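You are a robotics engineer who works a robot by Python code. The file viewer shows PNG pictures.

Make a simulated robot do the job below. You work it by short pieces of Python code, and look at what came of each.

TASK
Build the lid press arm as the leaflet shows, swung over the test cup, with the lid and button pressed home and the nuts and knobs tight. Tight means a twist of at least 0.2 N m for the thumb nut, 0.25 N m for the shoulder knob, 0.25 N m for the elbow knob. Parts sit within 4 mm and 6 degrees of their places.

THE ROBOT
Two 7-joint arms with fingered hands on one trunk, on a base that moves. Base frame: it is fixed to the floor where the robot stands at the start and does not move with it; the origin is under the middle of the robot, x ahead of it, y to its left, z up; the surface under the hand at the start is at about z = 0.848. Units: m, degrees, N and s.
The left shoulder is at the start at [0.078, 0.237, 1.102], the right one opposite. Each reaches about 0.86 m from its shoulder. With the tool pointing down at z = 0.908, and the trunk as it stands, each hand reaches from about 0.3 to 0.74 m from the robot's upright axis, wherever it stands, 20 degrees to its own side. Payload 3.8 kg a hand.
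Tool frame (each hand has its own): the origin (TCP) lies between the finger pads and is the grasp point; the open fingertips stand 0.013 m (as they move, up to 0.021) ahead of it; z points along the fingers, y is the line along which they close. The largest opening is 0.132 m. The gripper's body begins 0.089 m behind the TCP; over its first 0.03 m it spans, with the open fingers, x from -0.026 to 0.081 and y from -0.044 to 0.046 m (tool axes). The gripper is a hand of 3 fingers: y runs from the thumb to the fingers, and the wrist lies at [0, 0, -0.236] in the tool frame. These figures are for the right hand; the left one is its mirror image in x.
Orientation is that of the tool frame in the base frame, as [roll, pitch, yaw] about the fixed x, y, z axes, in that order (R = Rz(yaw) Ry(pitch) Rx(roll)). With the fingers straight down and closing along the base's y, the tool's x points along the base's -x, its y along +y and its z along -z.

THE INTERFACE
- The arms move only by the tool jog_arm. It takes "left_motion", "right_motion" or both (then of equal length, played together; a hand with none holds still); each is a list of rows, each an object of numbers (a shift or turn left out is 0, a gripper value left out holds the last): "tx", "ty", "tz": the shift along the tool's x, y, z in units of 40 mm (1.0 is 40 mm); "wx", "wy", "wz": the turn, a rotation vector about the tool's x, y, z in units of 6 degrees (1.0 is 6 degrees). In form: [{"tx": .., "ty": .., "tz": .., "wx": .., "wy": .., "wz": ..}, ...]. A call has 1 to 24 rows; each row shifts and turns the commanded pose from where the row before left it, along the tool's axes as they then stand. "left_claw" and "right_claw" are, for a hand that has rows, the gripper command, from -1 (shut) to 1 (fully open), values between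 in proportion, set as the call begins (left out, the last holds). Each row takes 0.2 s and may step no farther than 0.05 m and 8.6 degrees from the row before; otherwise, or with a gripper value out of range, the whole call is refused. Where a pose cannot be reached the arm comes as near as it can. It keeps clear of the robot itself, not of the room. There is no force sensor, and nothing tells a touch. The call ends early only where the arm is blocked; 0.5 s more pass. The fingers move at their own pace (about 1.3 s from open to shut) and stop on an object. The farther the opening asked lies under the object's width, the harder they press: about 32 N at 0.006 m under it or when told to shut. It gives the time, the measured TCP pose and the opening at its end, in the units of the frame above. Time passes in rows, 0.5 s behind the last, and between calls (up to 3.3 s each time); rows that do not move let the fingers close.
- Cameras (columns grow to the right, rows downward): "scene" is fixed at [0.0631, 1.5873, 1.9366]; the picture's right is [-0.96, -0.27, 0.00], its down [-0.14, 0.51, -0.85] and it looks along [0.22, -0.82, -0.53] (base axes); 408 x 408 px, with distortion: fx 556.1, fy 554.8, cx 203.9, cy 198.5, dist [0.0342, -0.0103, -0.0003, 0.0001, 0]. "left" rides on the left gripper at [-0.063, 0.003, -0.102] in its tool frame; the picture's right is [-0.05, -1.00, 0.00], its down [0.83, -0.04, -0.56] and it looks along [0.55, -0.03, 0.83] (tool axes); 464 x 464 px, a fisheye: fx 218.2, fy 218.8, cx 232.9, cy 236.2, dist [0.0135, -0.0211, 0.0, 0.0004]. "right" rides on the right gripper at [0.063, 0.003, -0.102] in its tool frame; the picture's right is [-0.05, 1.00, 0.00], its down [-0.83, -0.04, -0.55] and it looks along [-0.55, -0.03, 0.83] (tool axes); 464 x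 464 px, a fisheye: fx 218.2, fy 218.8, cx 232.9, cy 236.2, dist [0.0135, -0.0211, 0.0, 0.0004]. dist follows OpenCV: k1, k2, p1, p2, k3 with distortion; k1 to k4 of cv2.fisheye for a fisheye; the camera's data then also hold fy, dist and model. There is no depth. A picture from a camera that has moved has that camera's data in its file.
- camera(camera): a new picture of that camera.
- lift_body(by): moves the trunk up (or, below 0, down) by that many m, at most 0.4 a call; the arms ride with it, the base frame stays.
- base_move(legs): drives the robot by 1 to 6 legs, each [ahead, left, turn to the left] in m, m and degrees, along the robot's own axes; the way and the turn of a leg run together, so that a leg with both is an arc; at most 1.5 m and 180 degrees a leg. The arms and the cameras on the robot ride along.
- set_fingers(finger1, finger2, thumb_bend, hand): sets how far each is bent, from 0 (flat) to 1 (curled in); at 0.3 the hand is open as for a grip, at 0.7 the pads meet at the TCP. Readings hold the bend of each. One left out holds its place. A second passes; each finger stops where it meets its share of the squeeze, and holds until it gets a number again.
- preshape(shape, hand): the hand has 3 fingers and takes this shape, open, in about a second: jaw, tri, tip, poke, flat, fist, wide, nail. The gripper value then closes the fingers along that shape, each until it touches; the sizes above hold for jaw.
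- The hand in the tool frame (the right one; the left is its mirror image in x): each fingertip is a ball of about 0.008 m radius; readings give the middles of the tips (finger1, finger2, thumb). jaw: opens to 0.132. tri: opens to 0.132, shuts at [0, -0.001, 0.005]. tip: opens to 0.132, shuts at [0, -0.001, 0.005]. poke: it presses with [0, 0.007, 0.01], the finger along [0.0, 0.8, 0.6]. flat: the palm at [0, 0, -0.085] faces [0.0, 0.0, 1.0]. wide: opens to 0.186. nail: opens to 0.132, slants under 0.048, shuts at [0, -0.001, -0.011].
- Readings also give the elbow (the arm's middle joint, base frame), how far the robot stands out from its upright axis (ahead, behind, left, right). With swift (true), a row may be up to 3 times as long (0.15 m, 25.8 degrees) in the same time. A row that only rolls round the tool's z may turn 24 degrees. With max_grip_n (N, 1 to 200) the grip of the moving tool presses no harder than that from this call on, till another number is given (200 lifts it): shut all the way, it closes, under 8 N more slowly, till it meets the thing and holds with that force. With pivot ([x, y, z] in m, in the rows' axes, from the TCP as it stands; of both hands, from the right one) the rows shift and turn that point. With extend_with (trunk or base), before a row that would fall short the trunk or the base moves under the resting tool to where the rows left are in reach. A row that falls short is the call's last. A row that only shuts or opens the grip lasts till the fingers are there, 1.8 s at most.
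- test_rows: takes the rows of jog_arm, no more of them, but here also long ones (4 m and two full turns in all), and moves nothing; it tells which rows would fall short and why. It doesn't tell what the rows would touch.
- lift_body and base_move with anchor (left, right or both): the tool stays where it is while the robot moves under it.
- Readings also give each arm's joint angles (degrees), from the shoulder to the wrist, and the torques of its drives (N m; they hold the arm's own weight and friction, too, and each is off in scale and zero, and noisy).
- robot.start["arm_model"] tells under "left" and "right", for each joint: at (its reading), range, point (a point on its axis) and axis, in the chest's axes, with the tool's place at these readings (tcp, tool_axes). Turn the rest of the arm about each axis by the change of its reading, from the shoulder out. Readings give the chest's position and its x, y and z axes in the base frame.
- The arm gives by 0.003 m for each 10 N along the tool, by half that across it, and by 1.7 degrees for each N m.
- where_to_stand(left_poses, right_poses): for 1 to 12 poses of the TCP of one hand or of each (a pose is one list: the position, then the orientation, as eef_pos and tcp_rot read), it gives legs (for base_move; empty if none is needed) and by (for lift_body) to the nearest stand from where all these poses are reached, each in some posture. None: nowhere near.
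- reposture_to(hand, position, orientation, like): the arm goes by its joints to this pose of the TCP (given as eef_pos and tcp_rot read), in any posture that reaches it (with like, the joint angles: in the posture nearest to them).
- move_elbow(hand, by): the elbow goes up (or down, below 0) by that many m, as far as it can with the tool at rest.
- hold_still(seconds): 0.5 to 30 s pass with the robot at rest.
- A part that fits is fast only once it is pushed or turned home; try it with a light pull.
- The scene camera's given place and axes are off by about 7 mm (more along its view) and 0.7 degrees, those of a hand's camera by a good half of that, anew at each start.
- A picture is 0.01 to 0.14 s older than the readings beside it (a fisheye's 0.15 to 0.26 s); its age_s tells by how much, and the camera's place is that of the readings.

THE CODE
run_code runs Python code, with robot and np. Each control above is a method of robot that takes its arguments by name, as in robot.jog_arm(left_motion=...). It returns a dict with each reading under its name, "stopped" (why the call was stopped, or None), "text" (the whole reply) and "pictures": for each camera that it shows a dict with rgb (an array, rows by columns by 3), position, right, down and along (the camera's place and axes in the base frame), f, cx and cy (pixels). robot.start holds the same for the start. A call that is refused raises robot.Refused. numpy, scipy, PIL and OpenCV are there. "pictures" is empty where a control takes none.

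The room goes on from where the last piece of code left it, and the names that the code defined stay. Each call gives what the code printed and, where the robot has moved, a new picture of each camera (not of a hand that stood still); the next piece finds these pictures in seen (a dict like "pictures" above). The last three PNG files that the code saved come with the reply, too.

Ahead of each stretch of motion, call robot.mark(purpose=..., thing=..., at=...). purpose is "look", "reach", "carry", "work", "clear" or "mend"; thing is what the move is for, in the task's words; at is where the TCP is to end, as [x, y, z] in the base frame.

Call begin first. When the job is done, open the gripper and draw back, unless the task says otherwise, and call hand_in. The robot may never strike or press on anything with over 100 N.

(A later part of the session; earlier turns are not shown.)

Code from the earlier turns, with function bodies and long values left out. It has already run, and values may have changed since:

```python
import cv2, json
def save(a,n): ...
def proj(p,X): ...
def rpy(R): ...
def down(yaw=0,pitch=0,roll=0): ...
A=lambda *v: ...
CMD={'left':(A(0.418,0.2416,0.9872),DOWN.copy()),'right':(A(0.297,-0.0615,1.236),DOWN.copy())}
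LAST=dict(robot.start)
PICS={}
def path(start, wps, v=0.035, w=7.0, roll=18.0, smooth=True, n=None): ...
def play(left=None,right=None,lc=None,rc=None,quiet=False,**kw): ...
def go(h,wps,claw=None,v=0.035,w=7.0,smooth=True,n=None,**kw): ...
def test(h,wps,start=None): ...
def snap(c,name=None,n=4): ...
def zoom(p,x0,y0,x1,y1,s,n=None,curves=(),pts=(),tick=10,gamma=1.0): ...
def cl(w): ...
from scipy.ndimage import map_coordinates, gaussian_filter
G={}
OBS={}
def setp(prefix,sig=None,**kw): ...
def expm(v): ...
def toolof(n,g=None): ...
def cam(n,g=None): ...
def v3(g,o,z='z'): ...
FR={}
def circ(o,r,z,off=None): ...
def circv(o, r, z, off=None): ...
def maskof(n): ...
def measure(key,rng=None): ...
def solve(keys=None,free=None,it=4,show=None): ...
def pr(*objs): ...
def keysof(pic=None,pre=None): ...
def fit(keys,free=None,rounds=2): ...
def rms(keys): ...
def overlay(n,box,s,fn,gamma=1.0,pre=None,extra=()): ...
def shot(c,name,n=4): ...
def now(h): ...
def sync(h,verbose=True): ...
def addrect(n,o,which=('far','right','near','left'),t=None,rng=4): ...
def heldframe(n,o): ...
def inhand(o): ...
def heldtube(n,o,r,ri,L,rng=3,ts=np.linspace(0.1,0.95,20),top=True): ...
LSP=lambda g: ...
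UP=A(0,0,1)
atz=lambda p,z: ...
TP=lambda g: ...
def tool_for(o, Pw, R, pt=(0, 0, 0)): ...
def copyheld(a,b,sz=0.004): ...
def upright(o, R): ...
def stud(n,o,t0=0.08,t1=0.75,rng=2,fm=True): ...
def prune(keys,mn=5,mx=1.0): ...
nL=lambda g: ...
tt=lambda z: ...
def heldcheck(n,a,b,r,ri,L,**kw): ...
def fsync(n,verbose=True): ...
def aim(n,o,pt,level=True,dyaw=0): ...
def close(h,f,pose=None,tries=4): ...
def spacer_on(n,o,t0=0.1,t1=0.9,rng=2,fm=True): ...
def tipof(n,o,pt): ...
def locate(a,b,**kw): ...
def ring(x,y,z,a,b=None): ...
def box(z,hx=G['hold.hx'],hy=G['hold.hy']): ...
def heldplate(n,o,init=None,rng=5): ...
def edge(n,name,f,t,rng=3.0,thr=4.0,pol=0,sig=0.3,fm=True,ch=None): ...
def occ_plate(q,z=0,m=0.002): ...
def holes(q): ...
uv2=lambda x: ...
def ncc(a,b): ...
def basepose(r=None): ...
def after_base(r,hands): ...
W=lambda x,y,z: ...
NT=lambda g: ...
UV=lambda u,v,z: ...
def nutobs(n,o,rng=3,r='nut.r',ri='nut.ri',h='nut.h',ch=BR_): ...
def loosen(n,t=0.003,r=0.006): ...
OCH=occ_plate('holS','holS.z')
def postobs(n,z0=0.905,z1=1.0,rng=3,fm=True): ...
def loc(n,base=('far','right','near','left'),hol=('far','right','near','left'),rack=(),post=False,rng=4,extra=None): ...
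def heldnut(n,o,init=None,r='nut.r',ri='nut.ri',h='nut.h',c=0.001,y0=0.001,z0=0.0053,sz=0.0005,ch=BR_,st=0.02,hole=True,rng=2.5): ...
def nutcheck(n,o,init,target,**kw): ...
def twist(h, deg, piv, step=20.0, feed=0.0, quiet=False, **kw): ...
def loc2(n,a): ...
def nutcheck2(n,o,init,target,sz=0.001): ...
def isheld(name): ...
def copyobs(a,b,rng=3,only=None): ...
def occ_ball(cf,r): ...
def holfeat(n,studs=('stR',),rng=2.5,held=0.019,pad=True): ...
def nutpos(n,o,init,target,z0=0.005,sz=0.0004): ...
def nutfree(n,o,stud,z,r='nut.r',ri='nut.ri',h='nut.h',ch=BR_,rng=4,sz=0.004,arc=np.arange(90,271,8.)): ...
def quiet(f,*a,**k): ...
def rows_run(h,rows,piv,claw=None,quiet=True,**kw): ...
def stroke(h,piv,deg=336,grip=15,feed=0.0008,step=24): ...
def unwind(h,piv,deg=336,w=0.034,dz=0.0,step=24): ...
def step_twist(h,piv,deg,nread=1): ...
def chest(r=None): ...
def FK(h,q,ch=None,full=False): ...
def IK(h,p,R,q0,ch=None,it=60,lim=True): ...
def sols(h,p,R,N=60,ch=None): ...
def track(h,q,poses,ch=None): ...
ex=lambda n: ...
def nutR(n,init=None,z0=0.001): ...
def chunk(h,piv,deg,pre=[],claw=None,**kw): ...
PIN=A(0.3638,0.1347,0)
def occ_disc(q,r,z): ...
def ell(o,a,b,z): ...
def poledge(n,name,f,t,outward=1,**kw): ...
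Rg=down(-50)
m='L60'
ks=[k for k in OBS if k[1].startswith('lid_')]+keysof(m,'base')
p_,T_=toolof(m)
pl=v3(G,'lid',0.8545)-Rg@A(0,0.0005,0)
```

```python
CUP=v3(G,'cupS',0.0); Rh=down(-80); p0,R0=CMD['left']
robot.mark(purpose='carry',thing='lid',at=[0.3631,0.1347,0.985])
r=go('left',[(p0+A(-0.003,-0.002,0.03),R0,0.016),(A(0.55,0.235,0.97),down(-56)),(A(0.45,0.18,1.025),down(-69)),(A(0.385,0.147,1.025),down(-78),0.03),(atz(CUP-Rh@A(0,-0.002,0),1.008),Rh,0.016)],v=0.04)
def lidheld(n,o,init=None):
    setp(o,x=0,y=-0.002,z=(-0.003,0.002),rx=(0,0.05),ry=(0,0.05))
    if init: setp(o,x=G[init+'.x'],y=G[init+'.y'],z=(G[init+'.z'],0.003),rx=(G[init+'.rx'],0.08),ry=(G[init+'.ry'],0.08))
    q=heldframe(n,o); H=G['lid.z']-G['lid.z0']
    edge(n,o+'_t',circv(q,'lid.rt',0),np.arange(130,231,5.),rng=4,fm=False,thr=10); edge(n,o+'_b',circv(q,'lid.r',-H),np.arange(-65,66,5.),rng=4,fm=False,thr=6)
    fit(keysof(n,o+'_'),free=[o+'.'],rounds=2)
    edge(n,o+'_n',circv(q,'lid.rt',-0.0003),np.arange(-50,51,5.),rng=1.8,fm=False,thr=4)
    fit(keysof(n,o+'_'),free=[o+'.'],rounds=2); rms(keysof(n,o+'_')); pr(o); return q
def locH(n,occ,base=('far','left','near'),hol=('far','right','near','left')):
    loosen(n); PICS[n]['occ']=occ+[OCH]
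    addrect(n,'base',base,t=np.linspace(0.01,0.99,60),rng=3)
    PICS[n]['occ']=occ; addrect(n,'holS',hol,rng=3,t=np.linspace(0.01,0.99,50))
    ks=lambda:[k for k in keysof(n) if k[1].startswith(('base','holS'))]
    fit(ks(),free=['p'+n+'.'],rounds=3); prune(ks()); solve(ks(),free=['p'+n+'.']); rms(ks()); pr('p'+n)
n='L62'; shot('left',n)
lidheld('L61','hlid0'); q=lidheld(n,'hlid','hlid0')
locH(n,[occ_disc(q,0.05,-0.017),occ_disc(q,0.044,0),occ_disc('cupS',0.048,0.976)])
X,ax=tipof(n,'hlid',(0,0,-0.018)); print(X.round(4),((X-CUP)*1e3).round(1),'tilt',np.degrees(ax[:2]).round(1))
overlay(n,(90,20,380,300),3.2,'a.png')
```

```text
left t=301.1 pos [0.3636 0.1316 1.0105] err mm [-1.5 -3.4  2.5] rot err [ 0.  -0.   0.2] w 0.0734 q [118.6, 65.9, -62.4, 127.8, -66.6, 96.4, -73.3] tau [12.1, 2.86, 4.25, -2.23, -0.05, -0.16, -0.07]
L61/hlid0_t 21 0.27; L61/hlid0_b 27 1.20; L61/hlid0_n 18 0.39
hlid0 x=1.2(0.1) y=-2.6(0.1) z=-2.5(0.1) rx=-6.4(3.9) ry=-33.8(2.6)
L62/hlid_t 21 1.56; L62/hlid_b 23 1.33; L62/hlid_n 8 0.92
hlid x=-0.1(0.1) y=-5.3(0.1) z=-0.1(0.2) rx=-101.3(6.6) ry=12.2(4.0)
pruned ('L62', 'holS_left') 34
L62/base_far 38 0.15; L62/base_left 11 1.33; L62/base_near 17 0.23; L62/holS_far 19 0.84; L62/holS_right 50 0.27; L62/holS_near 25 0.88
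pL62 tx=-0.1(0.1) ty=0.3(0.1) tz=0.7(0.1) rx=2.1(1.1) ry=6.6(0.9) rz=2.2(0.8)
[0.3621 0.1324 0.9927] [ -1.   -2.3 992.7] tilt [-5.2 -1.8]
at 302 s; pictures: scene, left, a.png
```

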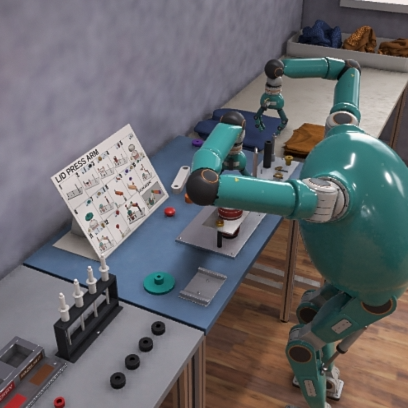

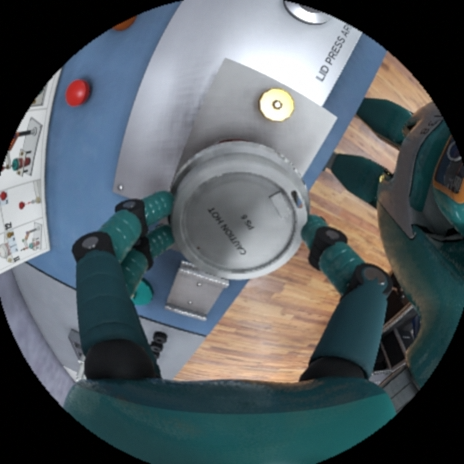

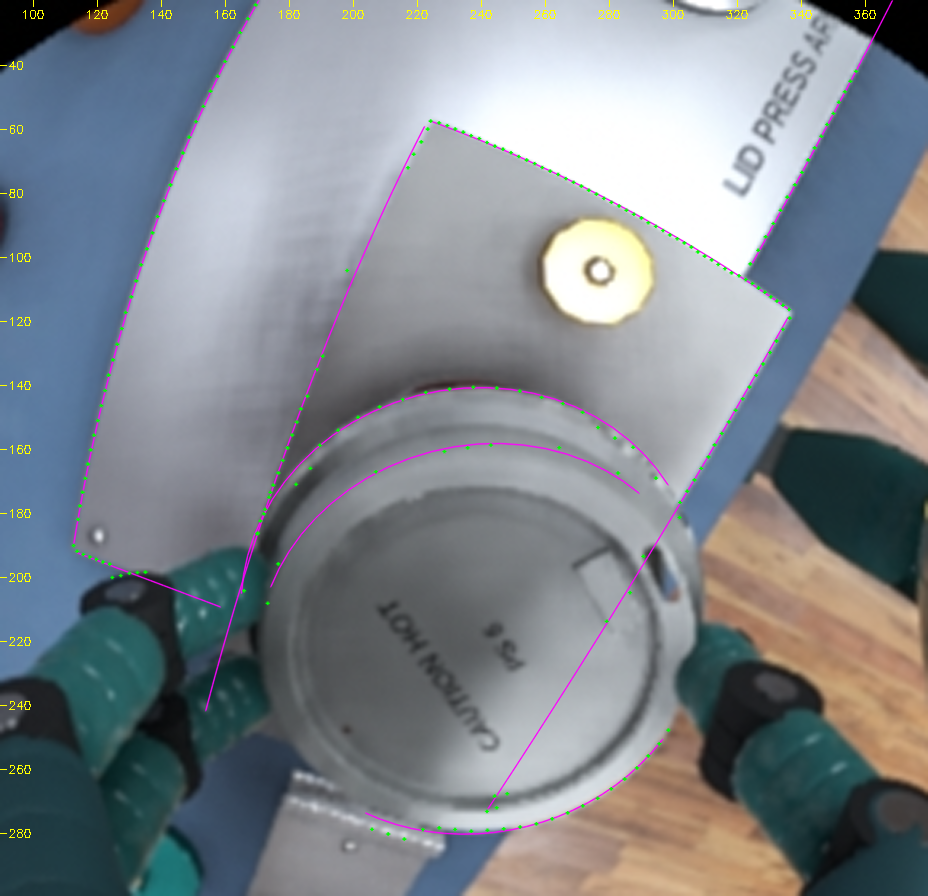

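```python
from scipy.optimize import least_squares
def hp(n,s1=0.7,s2=3.0):
    a=np.log(PICS[n]['rgb'].astype(float).mean(2)+8); return gaussian_filter(a,s1)-gaussian_filter(a,s2)
def samp(im,uv): return map_coordinates(im,[uv[:,1],uv[:,0]],order=1,mode='nearest')
gx,gy=np.meshgrid(np.arange(-0.04,0.04,0.0005),np.arange(-0.04,0.04,0.0005)); rr=np.hypot(gx,gy); mk=rr<0.0378
LP=np.stack([gx[mk],gy[mk],np.where(rr[mk]<0.033,-0.002,0.0)],1)   # lid frame = world axes as it lay
LT=samp(hp('L60'),proj(cam('L60'),v3(G,'lid')+LP))
def lidpose(n,O0,R0):
    c=cam(n)
    x=np.zeros(6)
    for s1 in (2.0,1.2,0.7):
        im=hp(n,s1,max(3,2.5*s1)); T_=samp(hp('L60',s1*0.85,max(3,2.5*s1)*0.85),proj(cam('L60'),v3(G,'lid')+LP))
        f=lambda x:samp(im,proj(c,O0+x[:3]*1e-3+LP@(expm(x[3:]*0.02)@R0).T))-T_
        s=least_squares(f,x,loss='soft_l1',f_scale=0.03,diff_step=None,x_scale=1.0,jac=lambda x:np.stack([(f(x+0.05*e)-f(x-0.05*e))/0.1 for e in np.eye(6)],1)); x=s.x
    return O0+x[:3]*1e-3,expm(x[3:]*0.02)@R0,np.corrcoef(f(x)+T_,T_)[0,1]
O,R,cc=lidpose('L61',v3(G,'lid'),np.eye(3)); p_,T_=toolof('L61'); print('L61',O.round(4),np.degrees(R[:2,2]).round(1),cc,(T_.T@(O-p_)).round(4))
p2,T2=toolof('L62'); O2,R2,cc=lidpose('L62',p2+T2@(T_.T@(O-p_)+A(0,0,0.002)),T2@T_.T@R); print('L62',O2.round(4),np.degrees(R2[:2,2]).round(1),cc,(T2.T@(O2-p2)).round(4),np.round(rpy(R2),1))
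c=cam('L62'); t=np.radians(np.arange(0,361,5.)); C_=lambda r,z:proj(c,O2+np.stack([r*np.cos(t),r*np.sin(t),0*t+z],1)@R2.T)
zoom(PICS['L62'],150,125,330,295,5,'a.png',curves=[C_(0.0406,0),C_(0.0467,-0.0176)])
```

```text
L61 [0.6083 0.2627 0.8587] [ 0.1 -0. ] 0.956042664990246 [ 0.0007 -0.0027 -0.0016]
L62 [0.3622 0.1327 1.0088] [ 0.9 -1.4] 0.8197398120238458 [ 0.0004 -0.0035  0.0016] [  0.8   1.5 -29.2]
at 302 s; pictures: a.png
```

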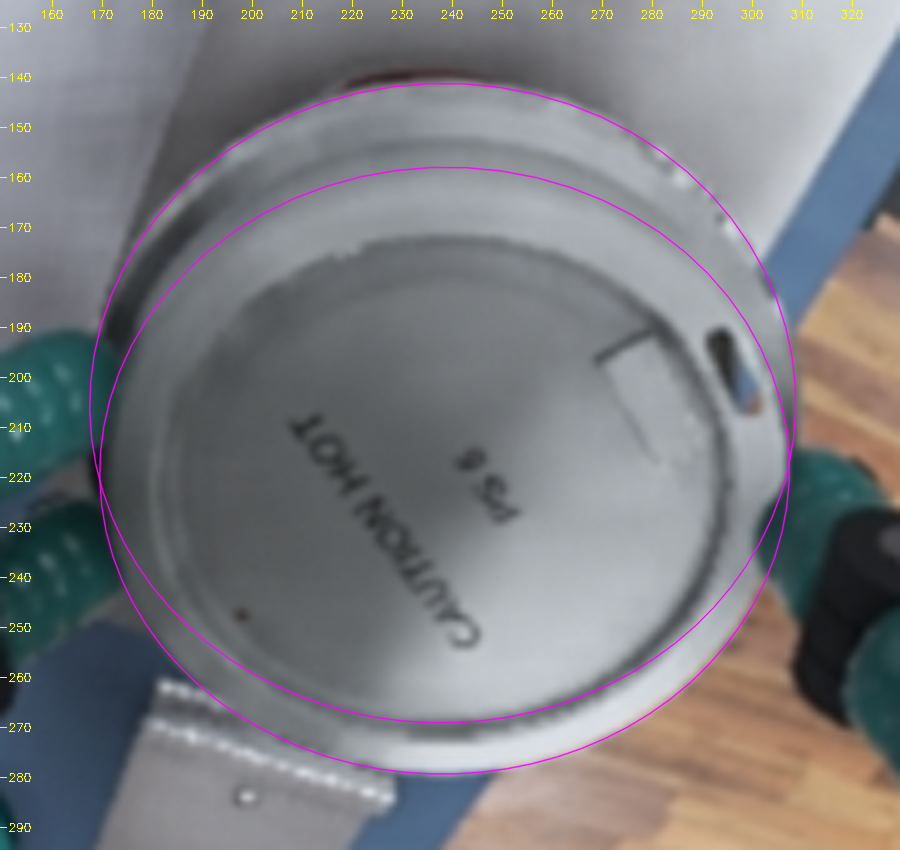

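```python
fsync('L62'); pT,RT=toolof('L62'); tl=RT.T@(O2-pT); Ml=RT.T@R2
ax=np.cross(R2[:,2],UP); Rn=expm(0.7*ax)@RT; Rraw=Rn@RT.T@CMD['left'][1]
fl=lambda z:(atz(CUP,z)-Rn@tl,Rraw)
r=go('left',[fl(0.999)+(0.005,),fl(0.9868)+(0.004,)],smooth=False)
def lidshot(n,O0,R0):
    shot('left',n); FR['lidX']=lambda g:(O0,R0)
    quiet(locH,n,[occ_disc('lidX',0.05,-0.017),occ_disc('lidX',0.044,0),occ_disc('cupS',0.048,0.976)],base=('far','near'),hol=('far','right','near'))
    O,R,cc=lidpose(n,O0,R0); p,T_=toolof(n)
    print(n,'lid',O.round(4),'tilt',np.degrees(R[:2,2]).round(1),'cc %.2f'%cc,'in tool',(T_.T@(O-p)).round(4),'tcp',p.round(4),'true-cmd',((p-CMD['left'][0])*1e3).round(1),LAST['left_joint torques'])
    c=cam(n); t=np.radians(np.arange(0,361,5.)); C_=lambda r,z:proj(c,O+np.stack([r*np.cos(t),r*np.sin(t),0*t+z],1)@R.T)
    zoom(PICS[n],140,110,340,310,4,'a.png',curves=[C_(0.0406,0),C_(0.0467,-0.0176)]); return O,R
O3,R3=lidshot('L63',atz(CUP,0.989),Rn@Ml)
```

```text
sync L62 true-cmd [ 0.61 -2.12  2.44] [0.06 0.33 0.14]
left t=303.2 pos [0.3656 0.1337 0.9928] err mm [-1.  -1.2  4.3] rot err [-0.4 -0.3  0.3] w 0.0731 q [115.9, 67.0, -62.5, 130.2, -69.7, 93.9, -73.2] tau [9.02, 1.75, 1.7, -0.49, 0.01, 0.19, -0.06]
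L63 lid [0.3641 0.1335 0.9932] tilt [ 0.5 -0.2] cc 0.88 in tool [ 0.0002 -0.003   0.0004] tcp [0.3671 0.1339 0.9936] true-cmd [ 0.5 -1.   5.2] [9.05, 1.67, 1.97, -0.12, 0.01, 0.18, 0.03]
at 304 s; pictures: scene, left, a.png
```

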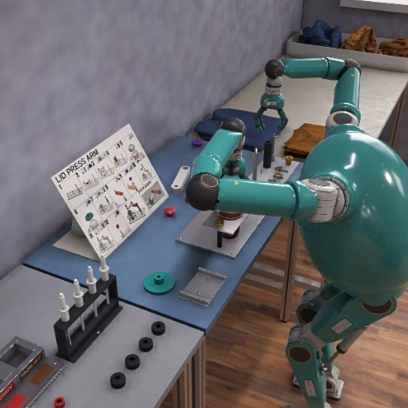

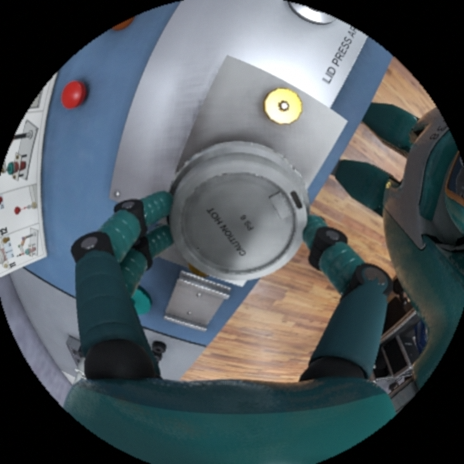

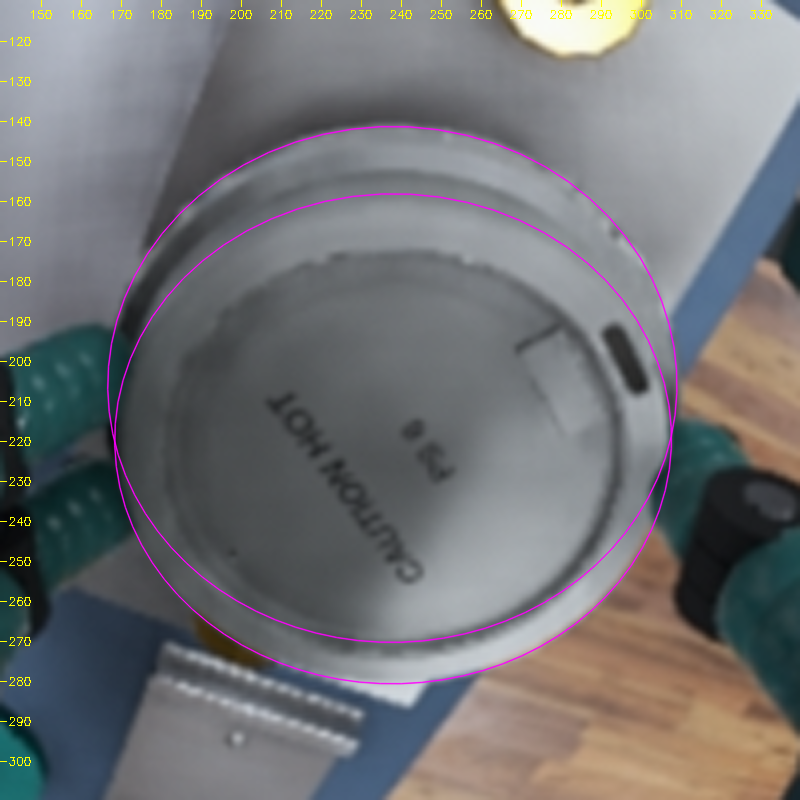

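```python
robot.mark(purpose='work',thing='lid',at=[0.366,0.135,0.984])
p0,R0=CMD['left']
r=go('left',[(p0+A(-0.0006,0.0006,-0.0055),R0)],n=3,smooth=False)
O4,R4=lidshot('L64',O3-A(0,0,0.002),R3); print(LAST['left_width'])
```

```text
left t=304.5 pos [0.3649 0.1332 0.9907] err mm [-1.1 -2.3  7.7] rot err [-0.4 -0.5  0.1] w 0.073 q [115.6, 67.0, -62.6, 130.4, -70.1, 93.7, -73.2] tau [5.01, 1.5, -0.75, 1.08, 0.0, -0.09, 0.01]
L64 lid [0.3642 0.1335 0.9922] tilt [ 0.7 -0.3] cc 0.87 in tool [ 0.0001 -0.003  -0.0005] tcp [0.3671 0.1339 0.9918] true-cmd [ 1.2 -1.6  8.8] [6.44, 1.22, -0.83, 0.81, 0.08, -0.04, -0.02]
0.073
at 305 s; pictures: scene, a.png
```

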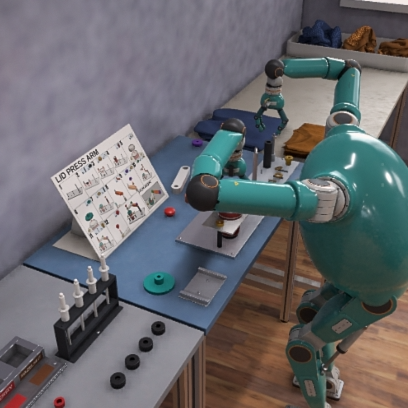

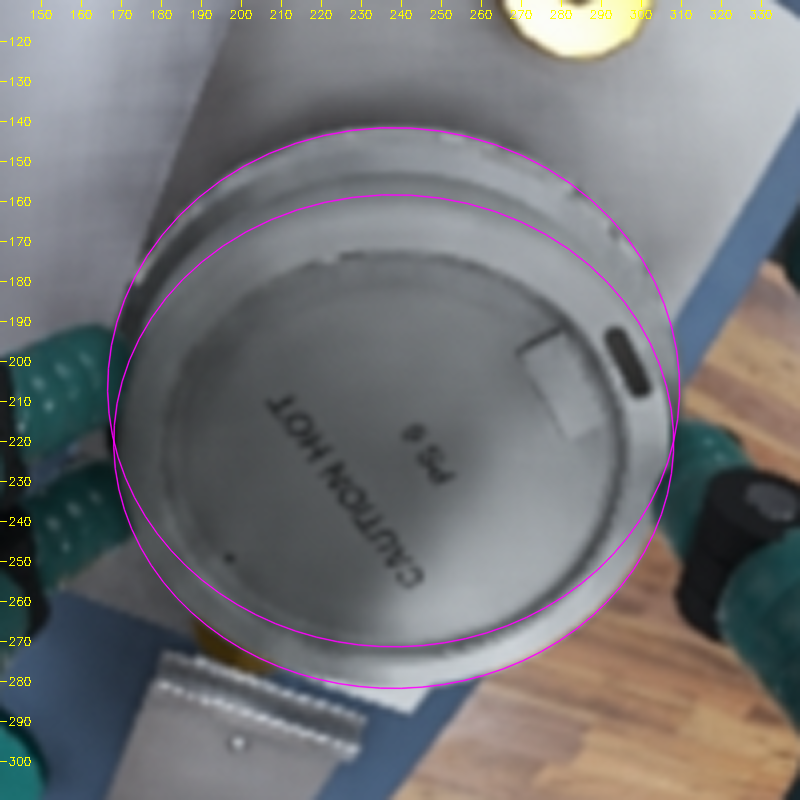

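```python
ims=[]
for m in ('L46','L45','L47','L37','L28','L16'):
    c=cam(m); u=proj(c,v3(G,'cup')[None])[0]; d=np.linalg.norm(c['position']-v3(G,'cup')); print(m,u.round(0),d.round(3),'elev %.0f'%np.degrees(np.arcsin((c['position'][2]-0.954)/d)),[k[1] for k in keysof(m)][:4])
    if 15<u[0]<450 and 15<u[1]<378 and m!='L45':
        cv=[proj(c,circ('cup',0.045,z_)(G,None,np.arange(0,361,5.))) for z_ in (0.953,)]+[proj(c,circ('cup',0.0314,0.8395)(G,None,np.arange(0,361,5.)))]
        ims.append(zoom(PICS[m],max(0,u[0]-45),u[1]-55,max(0,u[0]-45)+90,u[1]+35,6,curves=cv)[:540,:540])
ims=[cv2.copyMakeBorder(i,0,540-i.shape[0],0,540-i.shape[1],0) for i in ims][:4]
while len(ims)%2: ims.append(np.zeros_like(ims[0]))
save(np.vstack([np.hstack(ims[i:i+2]) for i in range(0,len(ims),2)]),'a.png')
```

```text
L46 [ 62. 347.] 0.399 elev 14 ['lid_t', 'lid_n', 'lid_b']
L45 [ 44. 334.] 0.395 elev 14 []
L47 [ 83. 269.] 0.347 elev 33 ['base_far', 'base_left', 'padS_t', 'holS_far']
L37 [333. 375.] 0.413 elev 15 ['base_far', 'base_near', 'base_left', 'padS_t']
L28 [326. 373.] 0.416 elev 16 ['base_far', 'base_near', 'base_left', 'padS_t']
L16 [547. 222.] 0.246 elev 2 ['hold_far', 'hold_right', 'hold_near', 'hold_left']
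at 305 s; pictures: a.png
```

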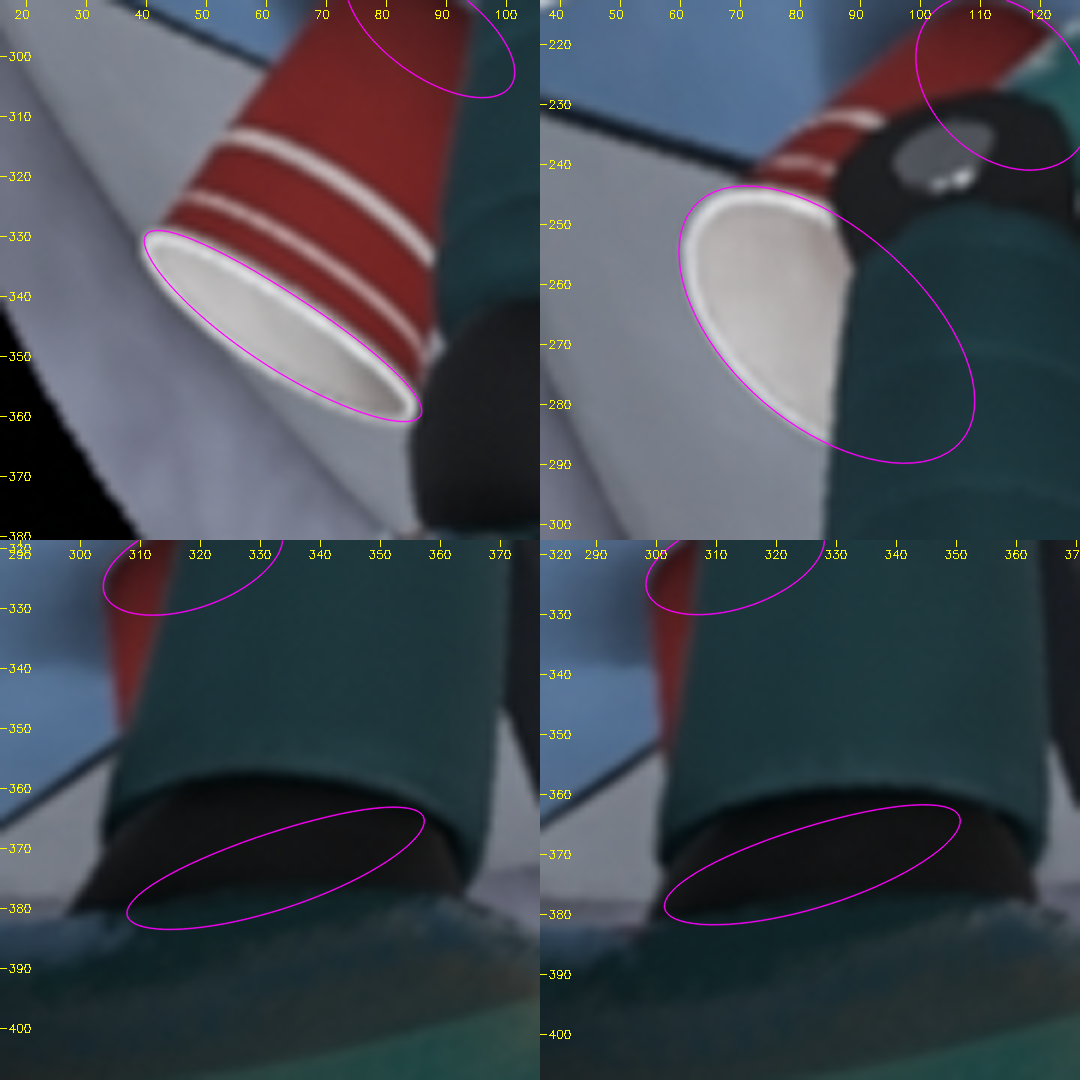

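```python
pPress=CMD['left']; s0=snap('scene','S64',8)
r=go('left',[(pPress[0]+A(0,0,0.021),pPress[1])],n=3,smooth=False)
O5,R5=lidshot('L65',O4+A(0,0,0.012),R4); s1=snap('scene','S65',8)
save(np.hstack([zoom(s_,205,190,265,255,8) for s_ in (s0,s1)]),'b.png')
save(np.hstack([zoom(PICS[m],190,125,290,175,5) for m in ('L62','L65')]),'c.png')
```

```text
left t=306.1 pos [0.3643 0.1356 1.003 ] err mm [-1.7  0.1 -1. ] rot err [-0.  -0.1  0.2] w 0.0736 q [116.8, 67.2, -62.3, 129.4, -68.2, 94.7, -73.8] tau [13.3, 2.53, 5.28, -1.97, 0.07, -0.08, 0.01]
L65 lid [0.3635 0.1357 1.0029] tilt [0.6 0.5] cc 0.88 in tool [ 0.0004 -0.0029  0.0014] tcp [0.3664 0.1358 1.0043] true-cmd [0.5 0.3 0.3] [12.59, 2.72, 4.92, -1.6, -0.04, -0.18, 0.02]
at 307 s; pictures: scene, left, a.png, b.png, c.png
```

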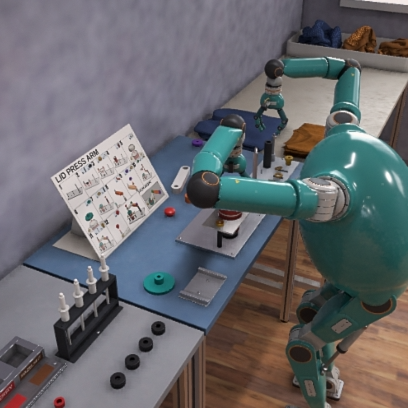

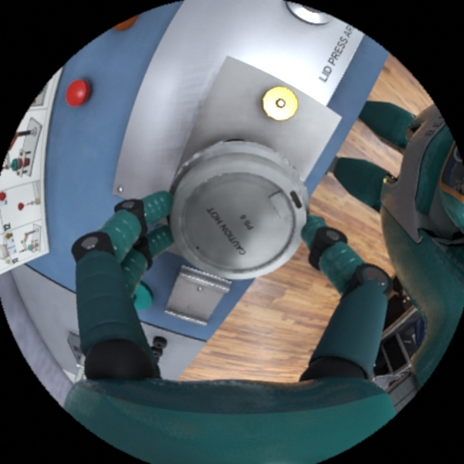

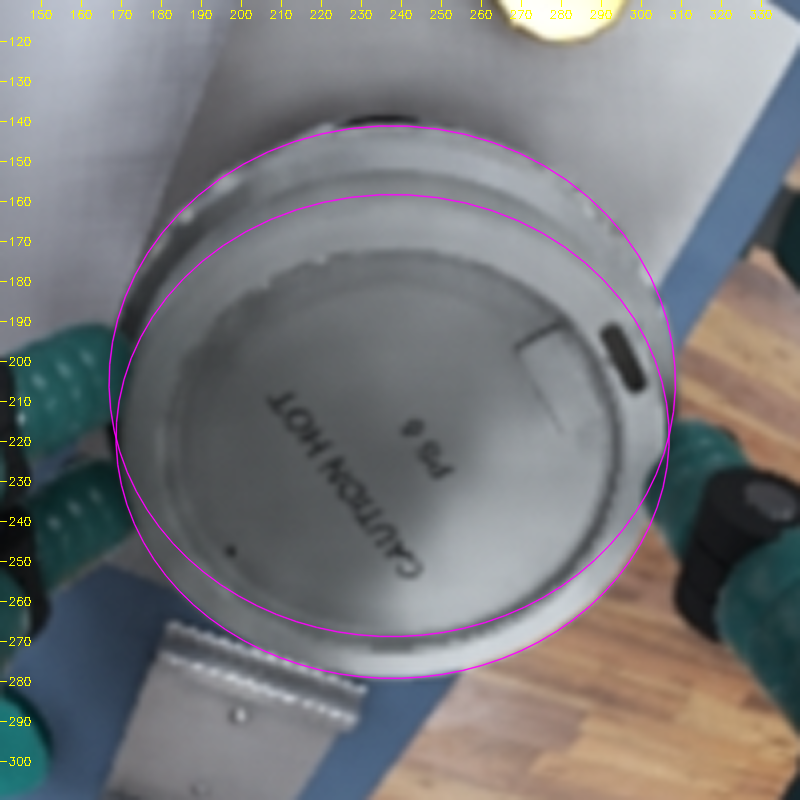

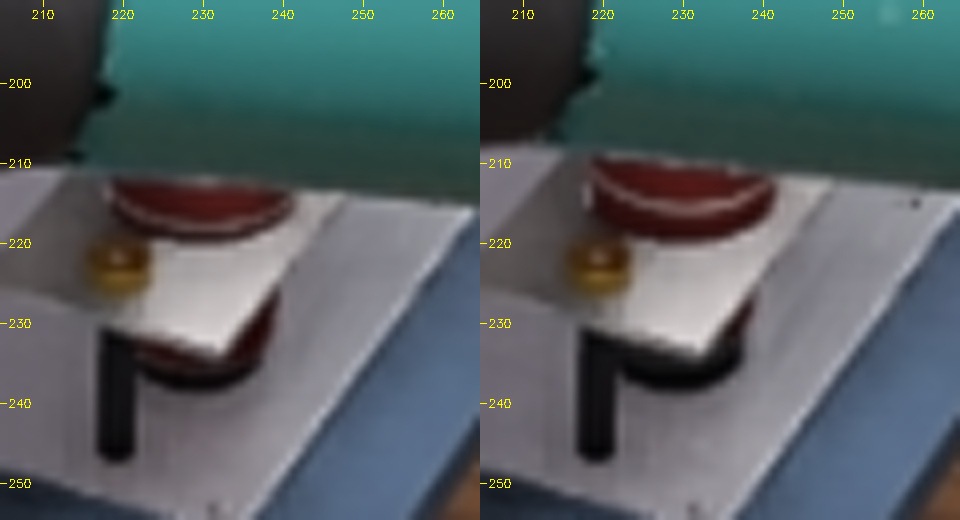

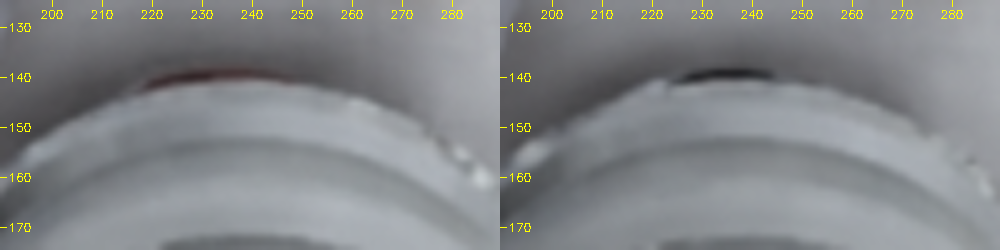

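```python
p0,R0=CMD['left']
r=go('left',[(p0+A(0.0009,-0.0006,-0.010),R0,0.005),(p0+A(0.0009,-0.0006,-0.0225),R0,0.006)],smooth=False)
O6,R6=lidshot('L66',atz(O5,0.992),R5)
```

```text
left t=307.9 pos [0.3654 0.134  0.9912] err mm [-1.5 -0.9  9.7] rot err [-0.6 -0.6  0.4] w 0.0731 q [114.9, 67.0, -62.7, 130.5, -70.7, 93.4, -73.3] tau [3.68, 1.21, -1.19, 1.18, 0.11, 0.02, -0.09]
L66 lid [0.3646 0.1338 0.992 ] tilt [ 0.7 -0.4] cc 0.86 in tool [ 0.0001 -0.0028 -0.0008] tcp [0.3674 0.1342 0.9912] true-cmd [ 0.5 -0.7  9.8] [4.91, 1.17, -1.33, 1.2, 0.26, 0.05, -0.05]
at 308 s; pictures: scene, left, a.png
```

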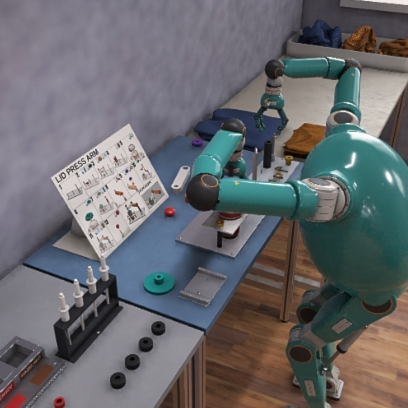

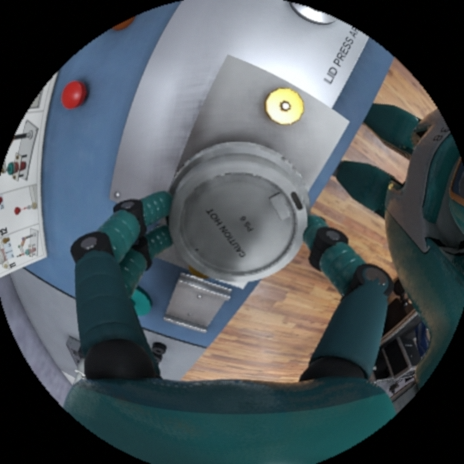

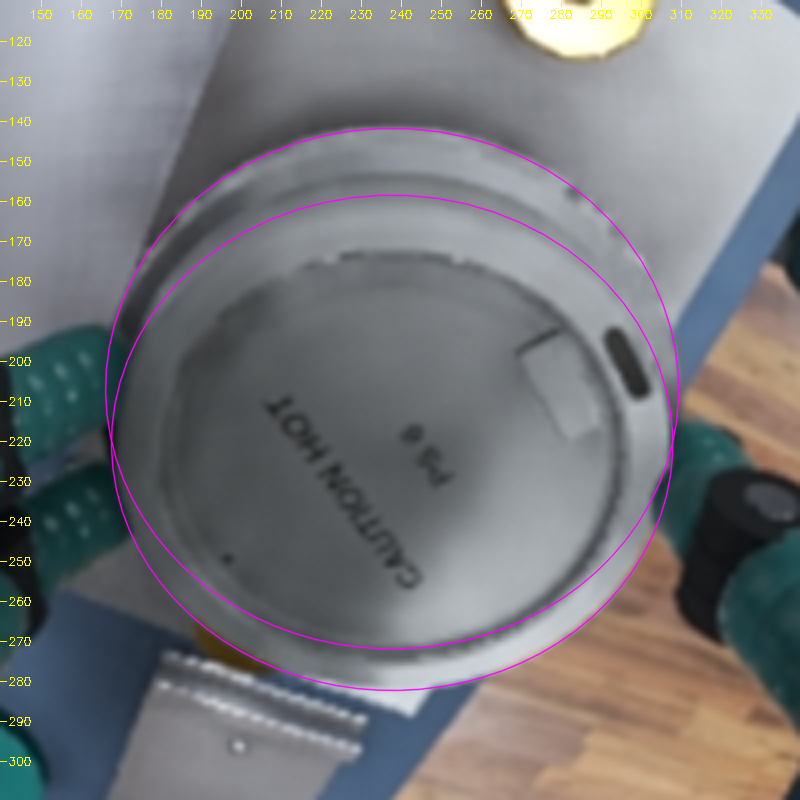

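```python
p0,R0=CMD['left']
robot.mark(purpose='clear',thing='lid',at=[0.367,0.135,1.04])
r=go('left',[(p0+A(0,0,0.0115),R0)],n=1,smooth=False,quiet=True)
p0,R0=CMD['left']
r=play(left=[(p0,R0)]*2+path((p0,R0),[(p0+A(0,0,0.035),R0)],v=0.018,smooth=False),lc=cl(0.102))
O7,R7=lidshot('L67',atz(O6,0.993),R6)
fsync('L67')
Rg=down(-55); pp=v3(G,'plat',0.8665)-Rg@A(0,0.0,0)
wps=[(A(0.42,0.24,1.03),down(-72)),(A(0.495,0.395,0.95),down(-58)),(atz(pp,0.905),Rg,0.025)]
test('left',wps+[(pp,Rg)])
```

```text
left t=311.5 pos [0.3649 0.1349 1.0291] err mm [-2.  -0.   1.1] rot err [-0.1  0.   0.3] w 0.0997 q [118.6, 67.0, -59.8, 127.2, -65.0, 97.5, -74.2] tau [12.52, 1.68, 4.72, -2.12, -0.05, -0.05, -0.03]
L67 lid [0.3635 0.1337 0.9921] tilt [ 0.1 -0.1] cc 0.88 in tool [-0.0007 -0.0026  0.0365] tcp [0.3656 0.1356 1.0286] true-cmd [-1.2  0.7  0.7] [12.67, 1.9, 4.42, -2.22, -0.08, -0.17, 0.0]
sync L67 true-cmd [-1.22  0.7   0.68] [-0.19  0.16  0.14]
every row is in reach
left fingertips at the last pose, as now bent (base frame): [[0.564, 0.444, 0.86], [0.551, 0.463, 0.86], [0.46, 0.385, 0.861]]
at 312 s; pictures: scene, left, a.png
```

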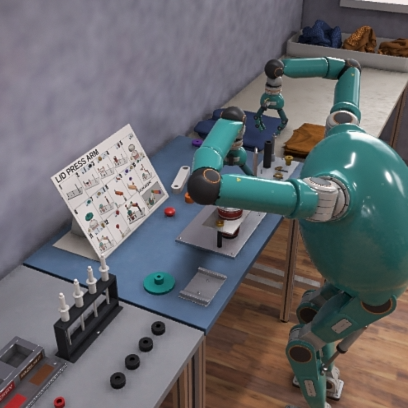

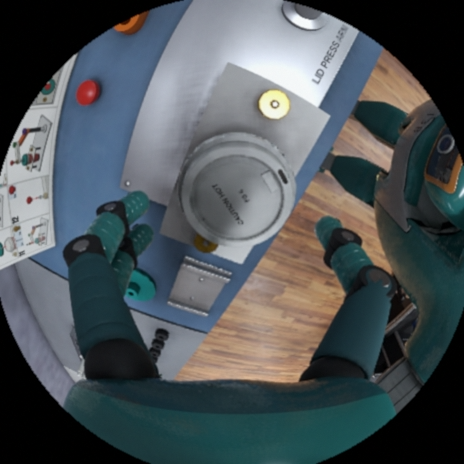

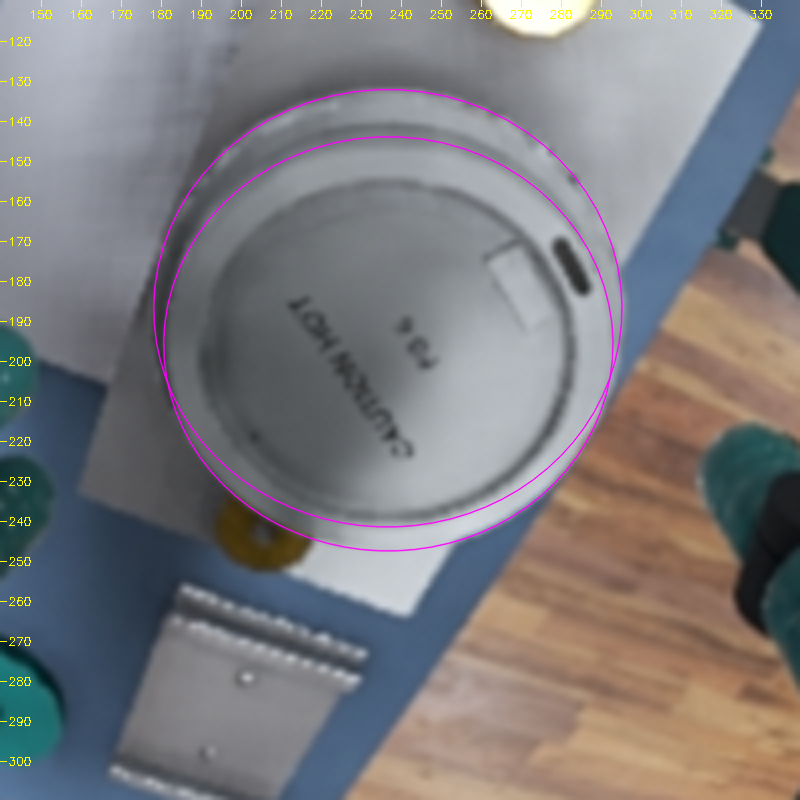

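```python
LID=O7.copy()
robot.mark(purpose='reach',thing='platen',at=[float(x) for x in pp])
r=go('left',wps,v=0.04,claw=cl(0.052))
n='L68'; shot('left',n); PICS[n]['occ']=[]
TE=(1,-0.3,0)
def platobs(n,o,z0=0.0,rng=4):
    Z=lambda k,d=0:(lambda g:g['plat.'+k]+z0+d)
    PICS[n].pop('fmask',None)
    edge(n,o+'_o',circv(o,'plat.r',Z('z')),np.r_[np.arange(135,226,5.)],rng=rng,fm=False,ch=(0,-0.5,1))
    edge(n,o+'_b',circv(o,'plat.r',lambda g:0.8397+z0),np.arange(-55,56,5.),rng=rng,fm=False)
    edge(n,o+'_h',circ(o,'plat.ri',Z('zh')),np.arange(0,360,15.),rng=rng,fm=False)
maskof(n); fm_=PICS[n]['fmask']
platobs(n,'plat')
ks=[k for k in OBS if k[1].startswith('plat_')]; fit(ks,free=['plat.','pL68.'],rounds=3); rms(ks); pr('plat','pL68'); p_,T_=toolof(n); print(p_,T_.T@(v3(G,'plat','zh')-p_))
overlay(n,(160,110,310,250),6,'a.png')
```

```text
left t=314.7 pos [0.5093 0.4196 0.9039] err mm [-0.5 -0.7 -1.1] rot err [0.1 0.1 0. ] w 0.0523 q [92.2, 96.4, -69.4, 101.9, -79.7, 83.7, -112.0] tau [9.89, 6.18, 6.19, -1.03, 0.05, -0.12, -0.03]
L0/plat_o 21 0.75; L0/plat_b 18 0.25; L0/plat_h 18 0.31; L7/plat_o 21 0.51; L7/plat_b 18 0.30; L7/plat_h 18 0.16; L24/plat_o 21 0.75; L24/plat_b 18 1.11; L24/plat_h 18 0.43; L16/plat_b 18 0.48; L16/plat_h 18 0.26; L68/plat_o 4 0.72; L68/plat_b 23 0.65; L68/plat_h 24 0.63
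plat x=509.8(0.1) y=420.3(0.0) r=47.0(0.1) z=847.1(0.2) rh=12.5(0.0) zh=869.3(0.1) ri=5.6(0.0)
pL68 tx=2.9(0.2) ty=0.2(0.1) tz=3.5(0.3) rx=-3.2(1.4) ry=-1.6(1.4) rz=-0.0(1.5)
[0.5136 0.42   0.9074] [ 0.0026 -0.003   0.0381]
at 315 s; pictures: scene, left, a.png
```

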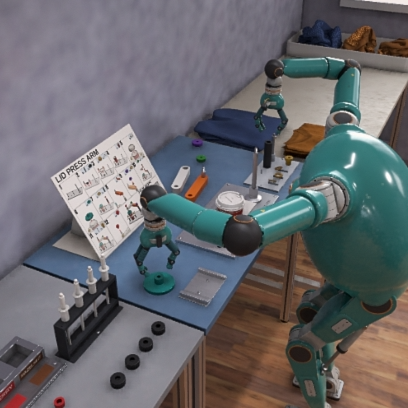

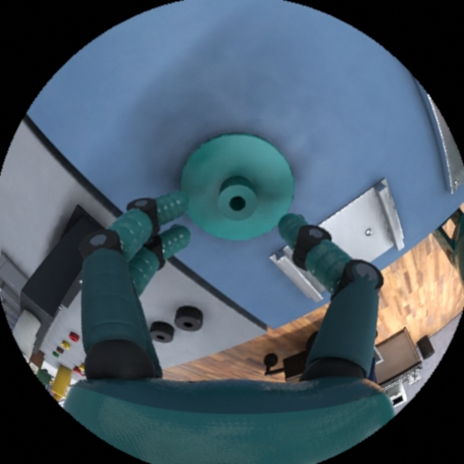

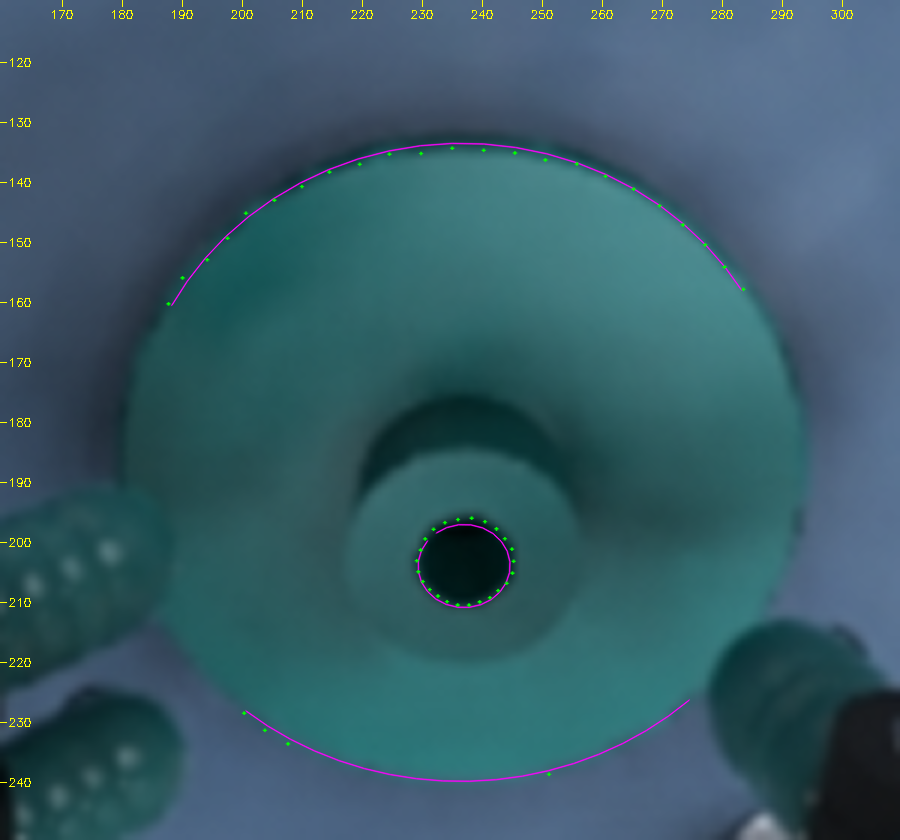

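```python
for k in keysof(n): del OBS[k]
for a in ('tx','ty','tz','rx','ry','rz'): G['pL68.'+a]=0
def platobs(n,o,z0=0.0,rng=3):
    Z=lambda k,d=0:(lambda g:g['plat.'+k]+z0+d)
    edge(n,o.split('@')[0]+'_o',circv(o,'plat.r',Z('z',-0.0005)),np.r_[np.arange(140,221,4.)],rng=rng,fm=False,thr=3)
    edge(n,o.split('@')[0]+'_n',circv(o,'plat.r',Z('z',-0.0005)),np.arange(-55,56,5.),rng=rng,fm=False)
    edge(n,o.split('@')[0]+'_h',circ(o,'plat.ri',Z('zh')),np.arange(0,360,15.),rng=rng,fm=False)
    edge(n,o.split('@')[0]+'_hb',circv(o,'plat.rh',Z('z')),np.arange(-55,56,10.),rng=rng,fm=False)
    edge(n,o.split('@')[0]+'_ht',circv(o,'plat.rh',Z('zh',-0.0003)),np.arange(-55,56,10.),rng=rng,fm=False)
platobs(n,'plat',rng=4); addrect(n,'base',('far','left'),t=np.linspace(0.01,0.99,60),rng=3)
ks=[k for k in OBS if k[1].startswith('plat_')]+keysof(n,'base'); fit(ks,free=['plat.','pL68.'],rounds=3); rms(keysof(n)); pr('plat','pL68'); p_,T_=toolof(n); print(p_,T_.T@(v3(G,'plat','zh')-p_))
overlay(n,(160,110,310,250),6,'a.png')
```

```text
L68/plat_o 21 0.33; L68/plat_n 23 0.56; L68/plat_h 24 0.52; L68/plat_hb 12 0.33; L68/plat_ht 12 0.30; L68/base_far 0 0.00; L68/base_left 24 0.50
plat x=509.7(0.1) y=420.3(0.0) r=46.8(0.1) z=847.4(0.2) rh=14.5(0.1) zh=869.3(0.1) ri=5.6(0.0)
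pL68 tx=2.1(0.1) ty=0.8(0.1) tz=1.8(0.2) rx=2.8(1.1) ry=-5.9(1.3) rz=-3.2(1.4)
[0.5129 0.4206 0.9057] [ 0.0016 -0.003   0.0364]
at 315 s; pictures: a.png
```

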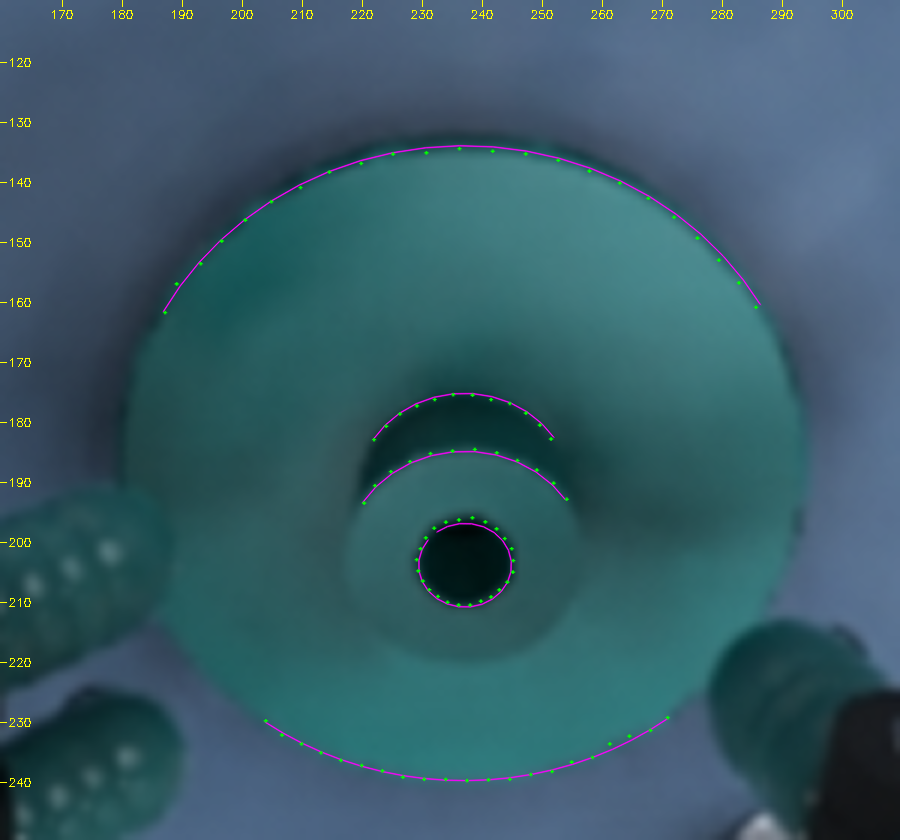

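```python
fsync('L68'); pp=v3(G,'plat',0.8665)-Rg@A(0,0.0005,0)
r=play(left=path(CMD['left'],[(atz(pp,0.885),Rg),(pp,Rg)],v=0.012,smooth=False))
r=close('left',15)
p0,R0=CMD['left']; Rh=down(-80); PL_=atz(0.5*(LID+PIN),0)
robot.mark(purpose='carry',thing='platen',at=[0.3637,0.1342,1.02])
r=go('left',[(p0+A(-0.003,-0.005,0.035),R0,0.02),(A(0.47,0.34,1.0),down(-63)),(A(0.41,0.22,1.05),down(-73)),(A(0.375,0.155,1.05),down(-78),0.03),(atz(PL_,1.033),Rh,0.016)],v=0.04)
n='L69'; shot('left',n); zoom(PICS[n],0,0,464,464,2,'l.png',tick=20)
```

```text
sync L68 true-cmd [3.09 0.3  0.68] [ 0.18 -0.37 -0.28]
left t=316.2 pos [0.5054 0.4185 0.8653] err mm [-3.9 -1.5 -1.2] rot err [ 0.2 -0.1  0.1] w 0.0522 q [88.1, 95.7, -70.7, 103.3, -82.1, 78.4, -110.9] tau [8.24, 6.31, 4.61, -0.48, -0.16, -0.3, 0.02]
left t=318.7 pos [0.5052 0.4185 0.8648] err mm [-4.1 -1.5 -1.7] rot err [ 0.  -0.  -0.1] w 0.0204 q [88.0, 95.6, -70.7, 103.2, -82.0, 78.4, -111.0] tau [9.57, 6.71, 5.62, -0.53, -0.02, -0.19, 0.0]
tips [[-0.0132, 0.0156, 0.0057], [0.0123, 0.0136, 0.0045], [0.0004, -0.0188, 0.0028]]
left t=321.9 pos [0.3597 0.1324 1.0307] err mm [-4.  -1.8 -2.3] rot err [-0.2 -0.  -0. ] w 0.0204 q [121.1, 66.2, -60.5, 126.5, -63.2, 98.4, -73.5] tau [12.11, 2.34, 4.77, -2.19, -0.16, 0.0, 0.0]
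at 322 s; pictures: scene, left, l.png
```

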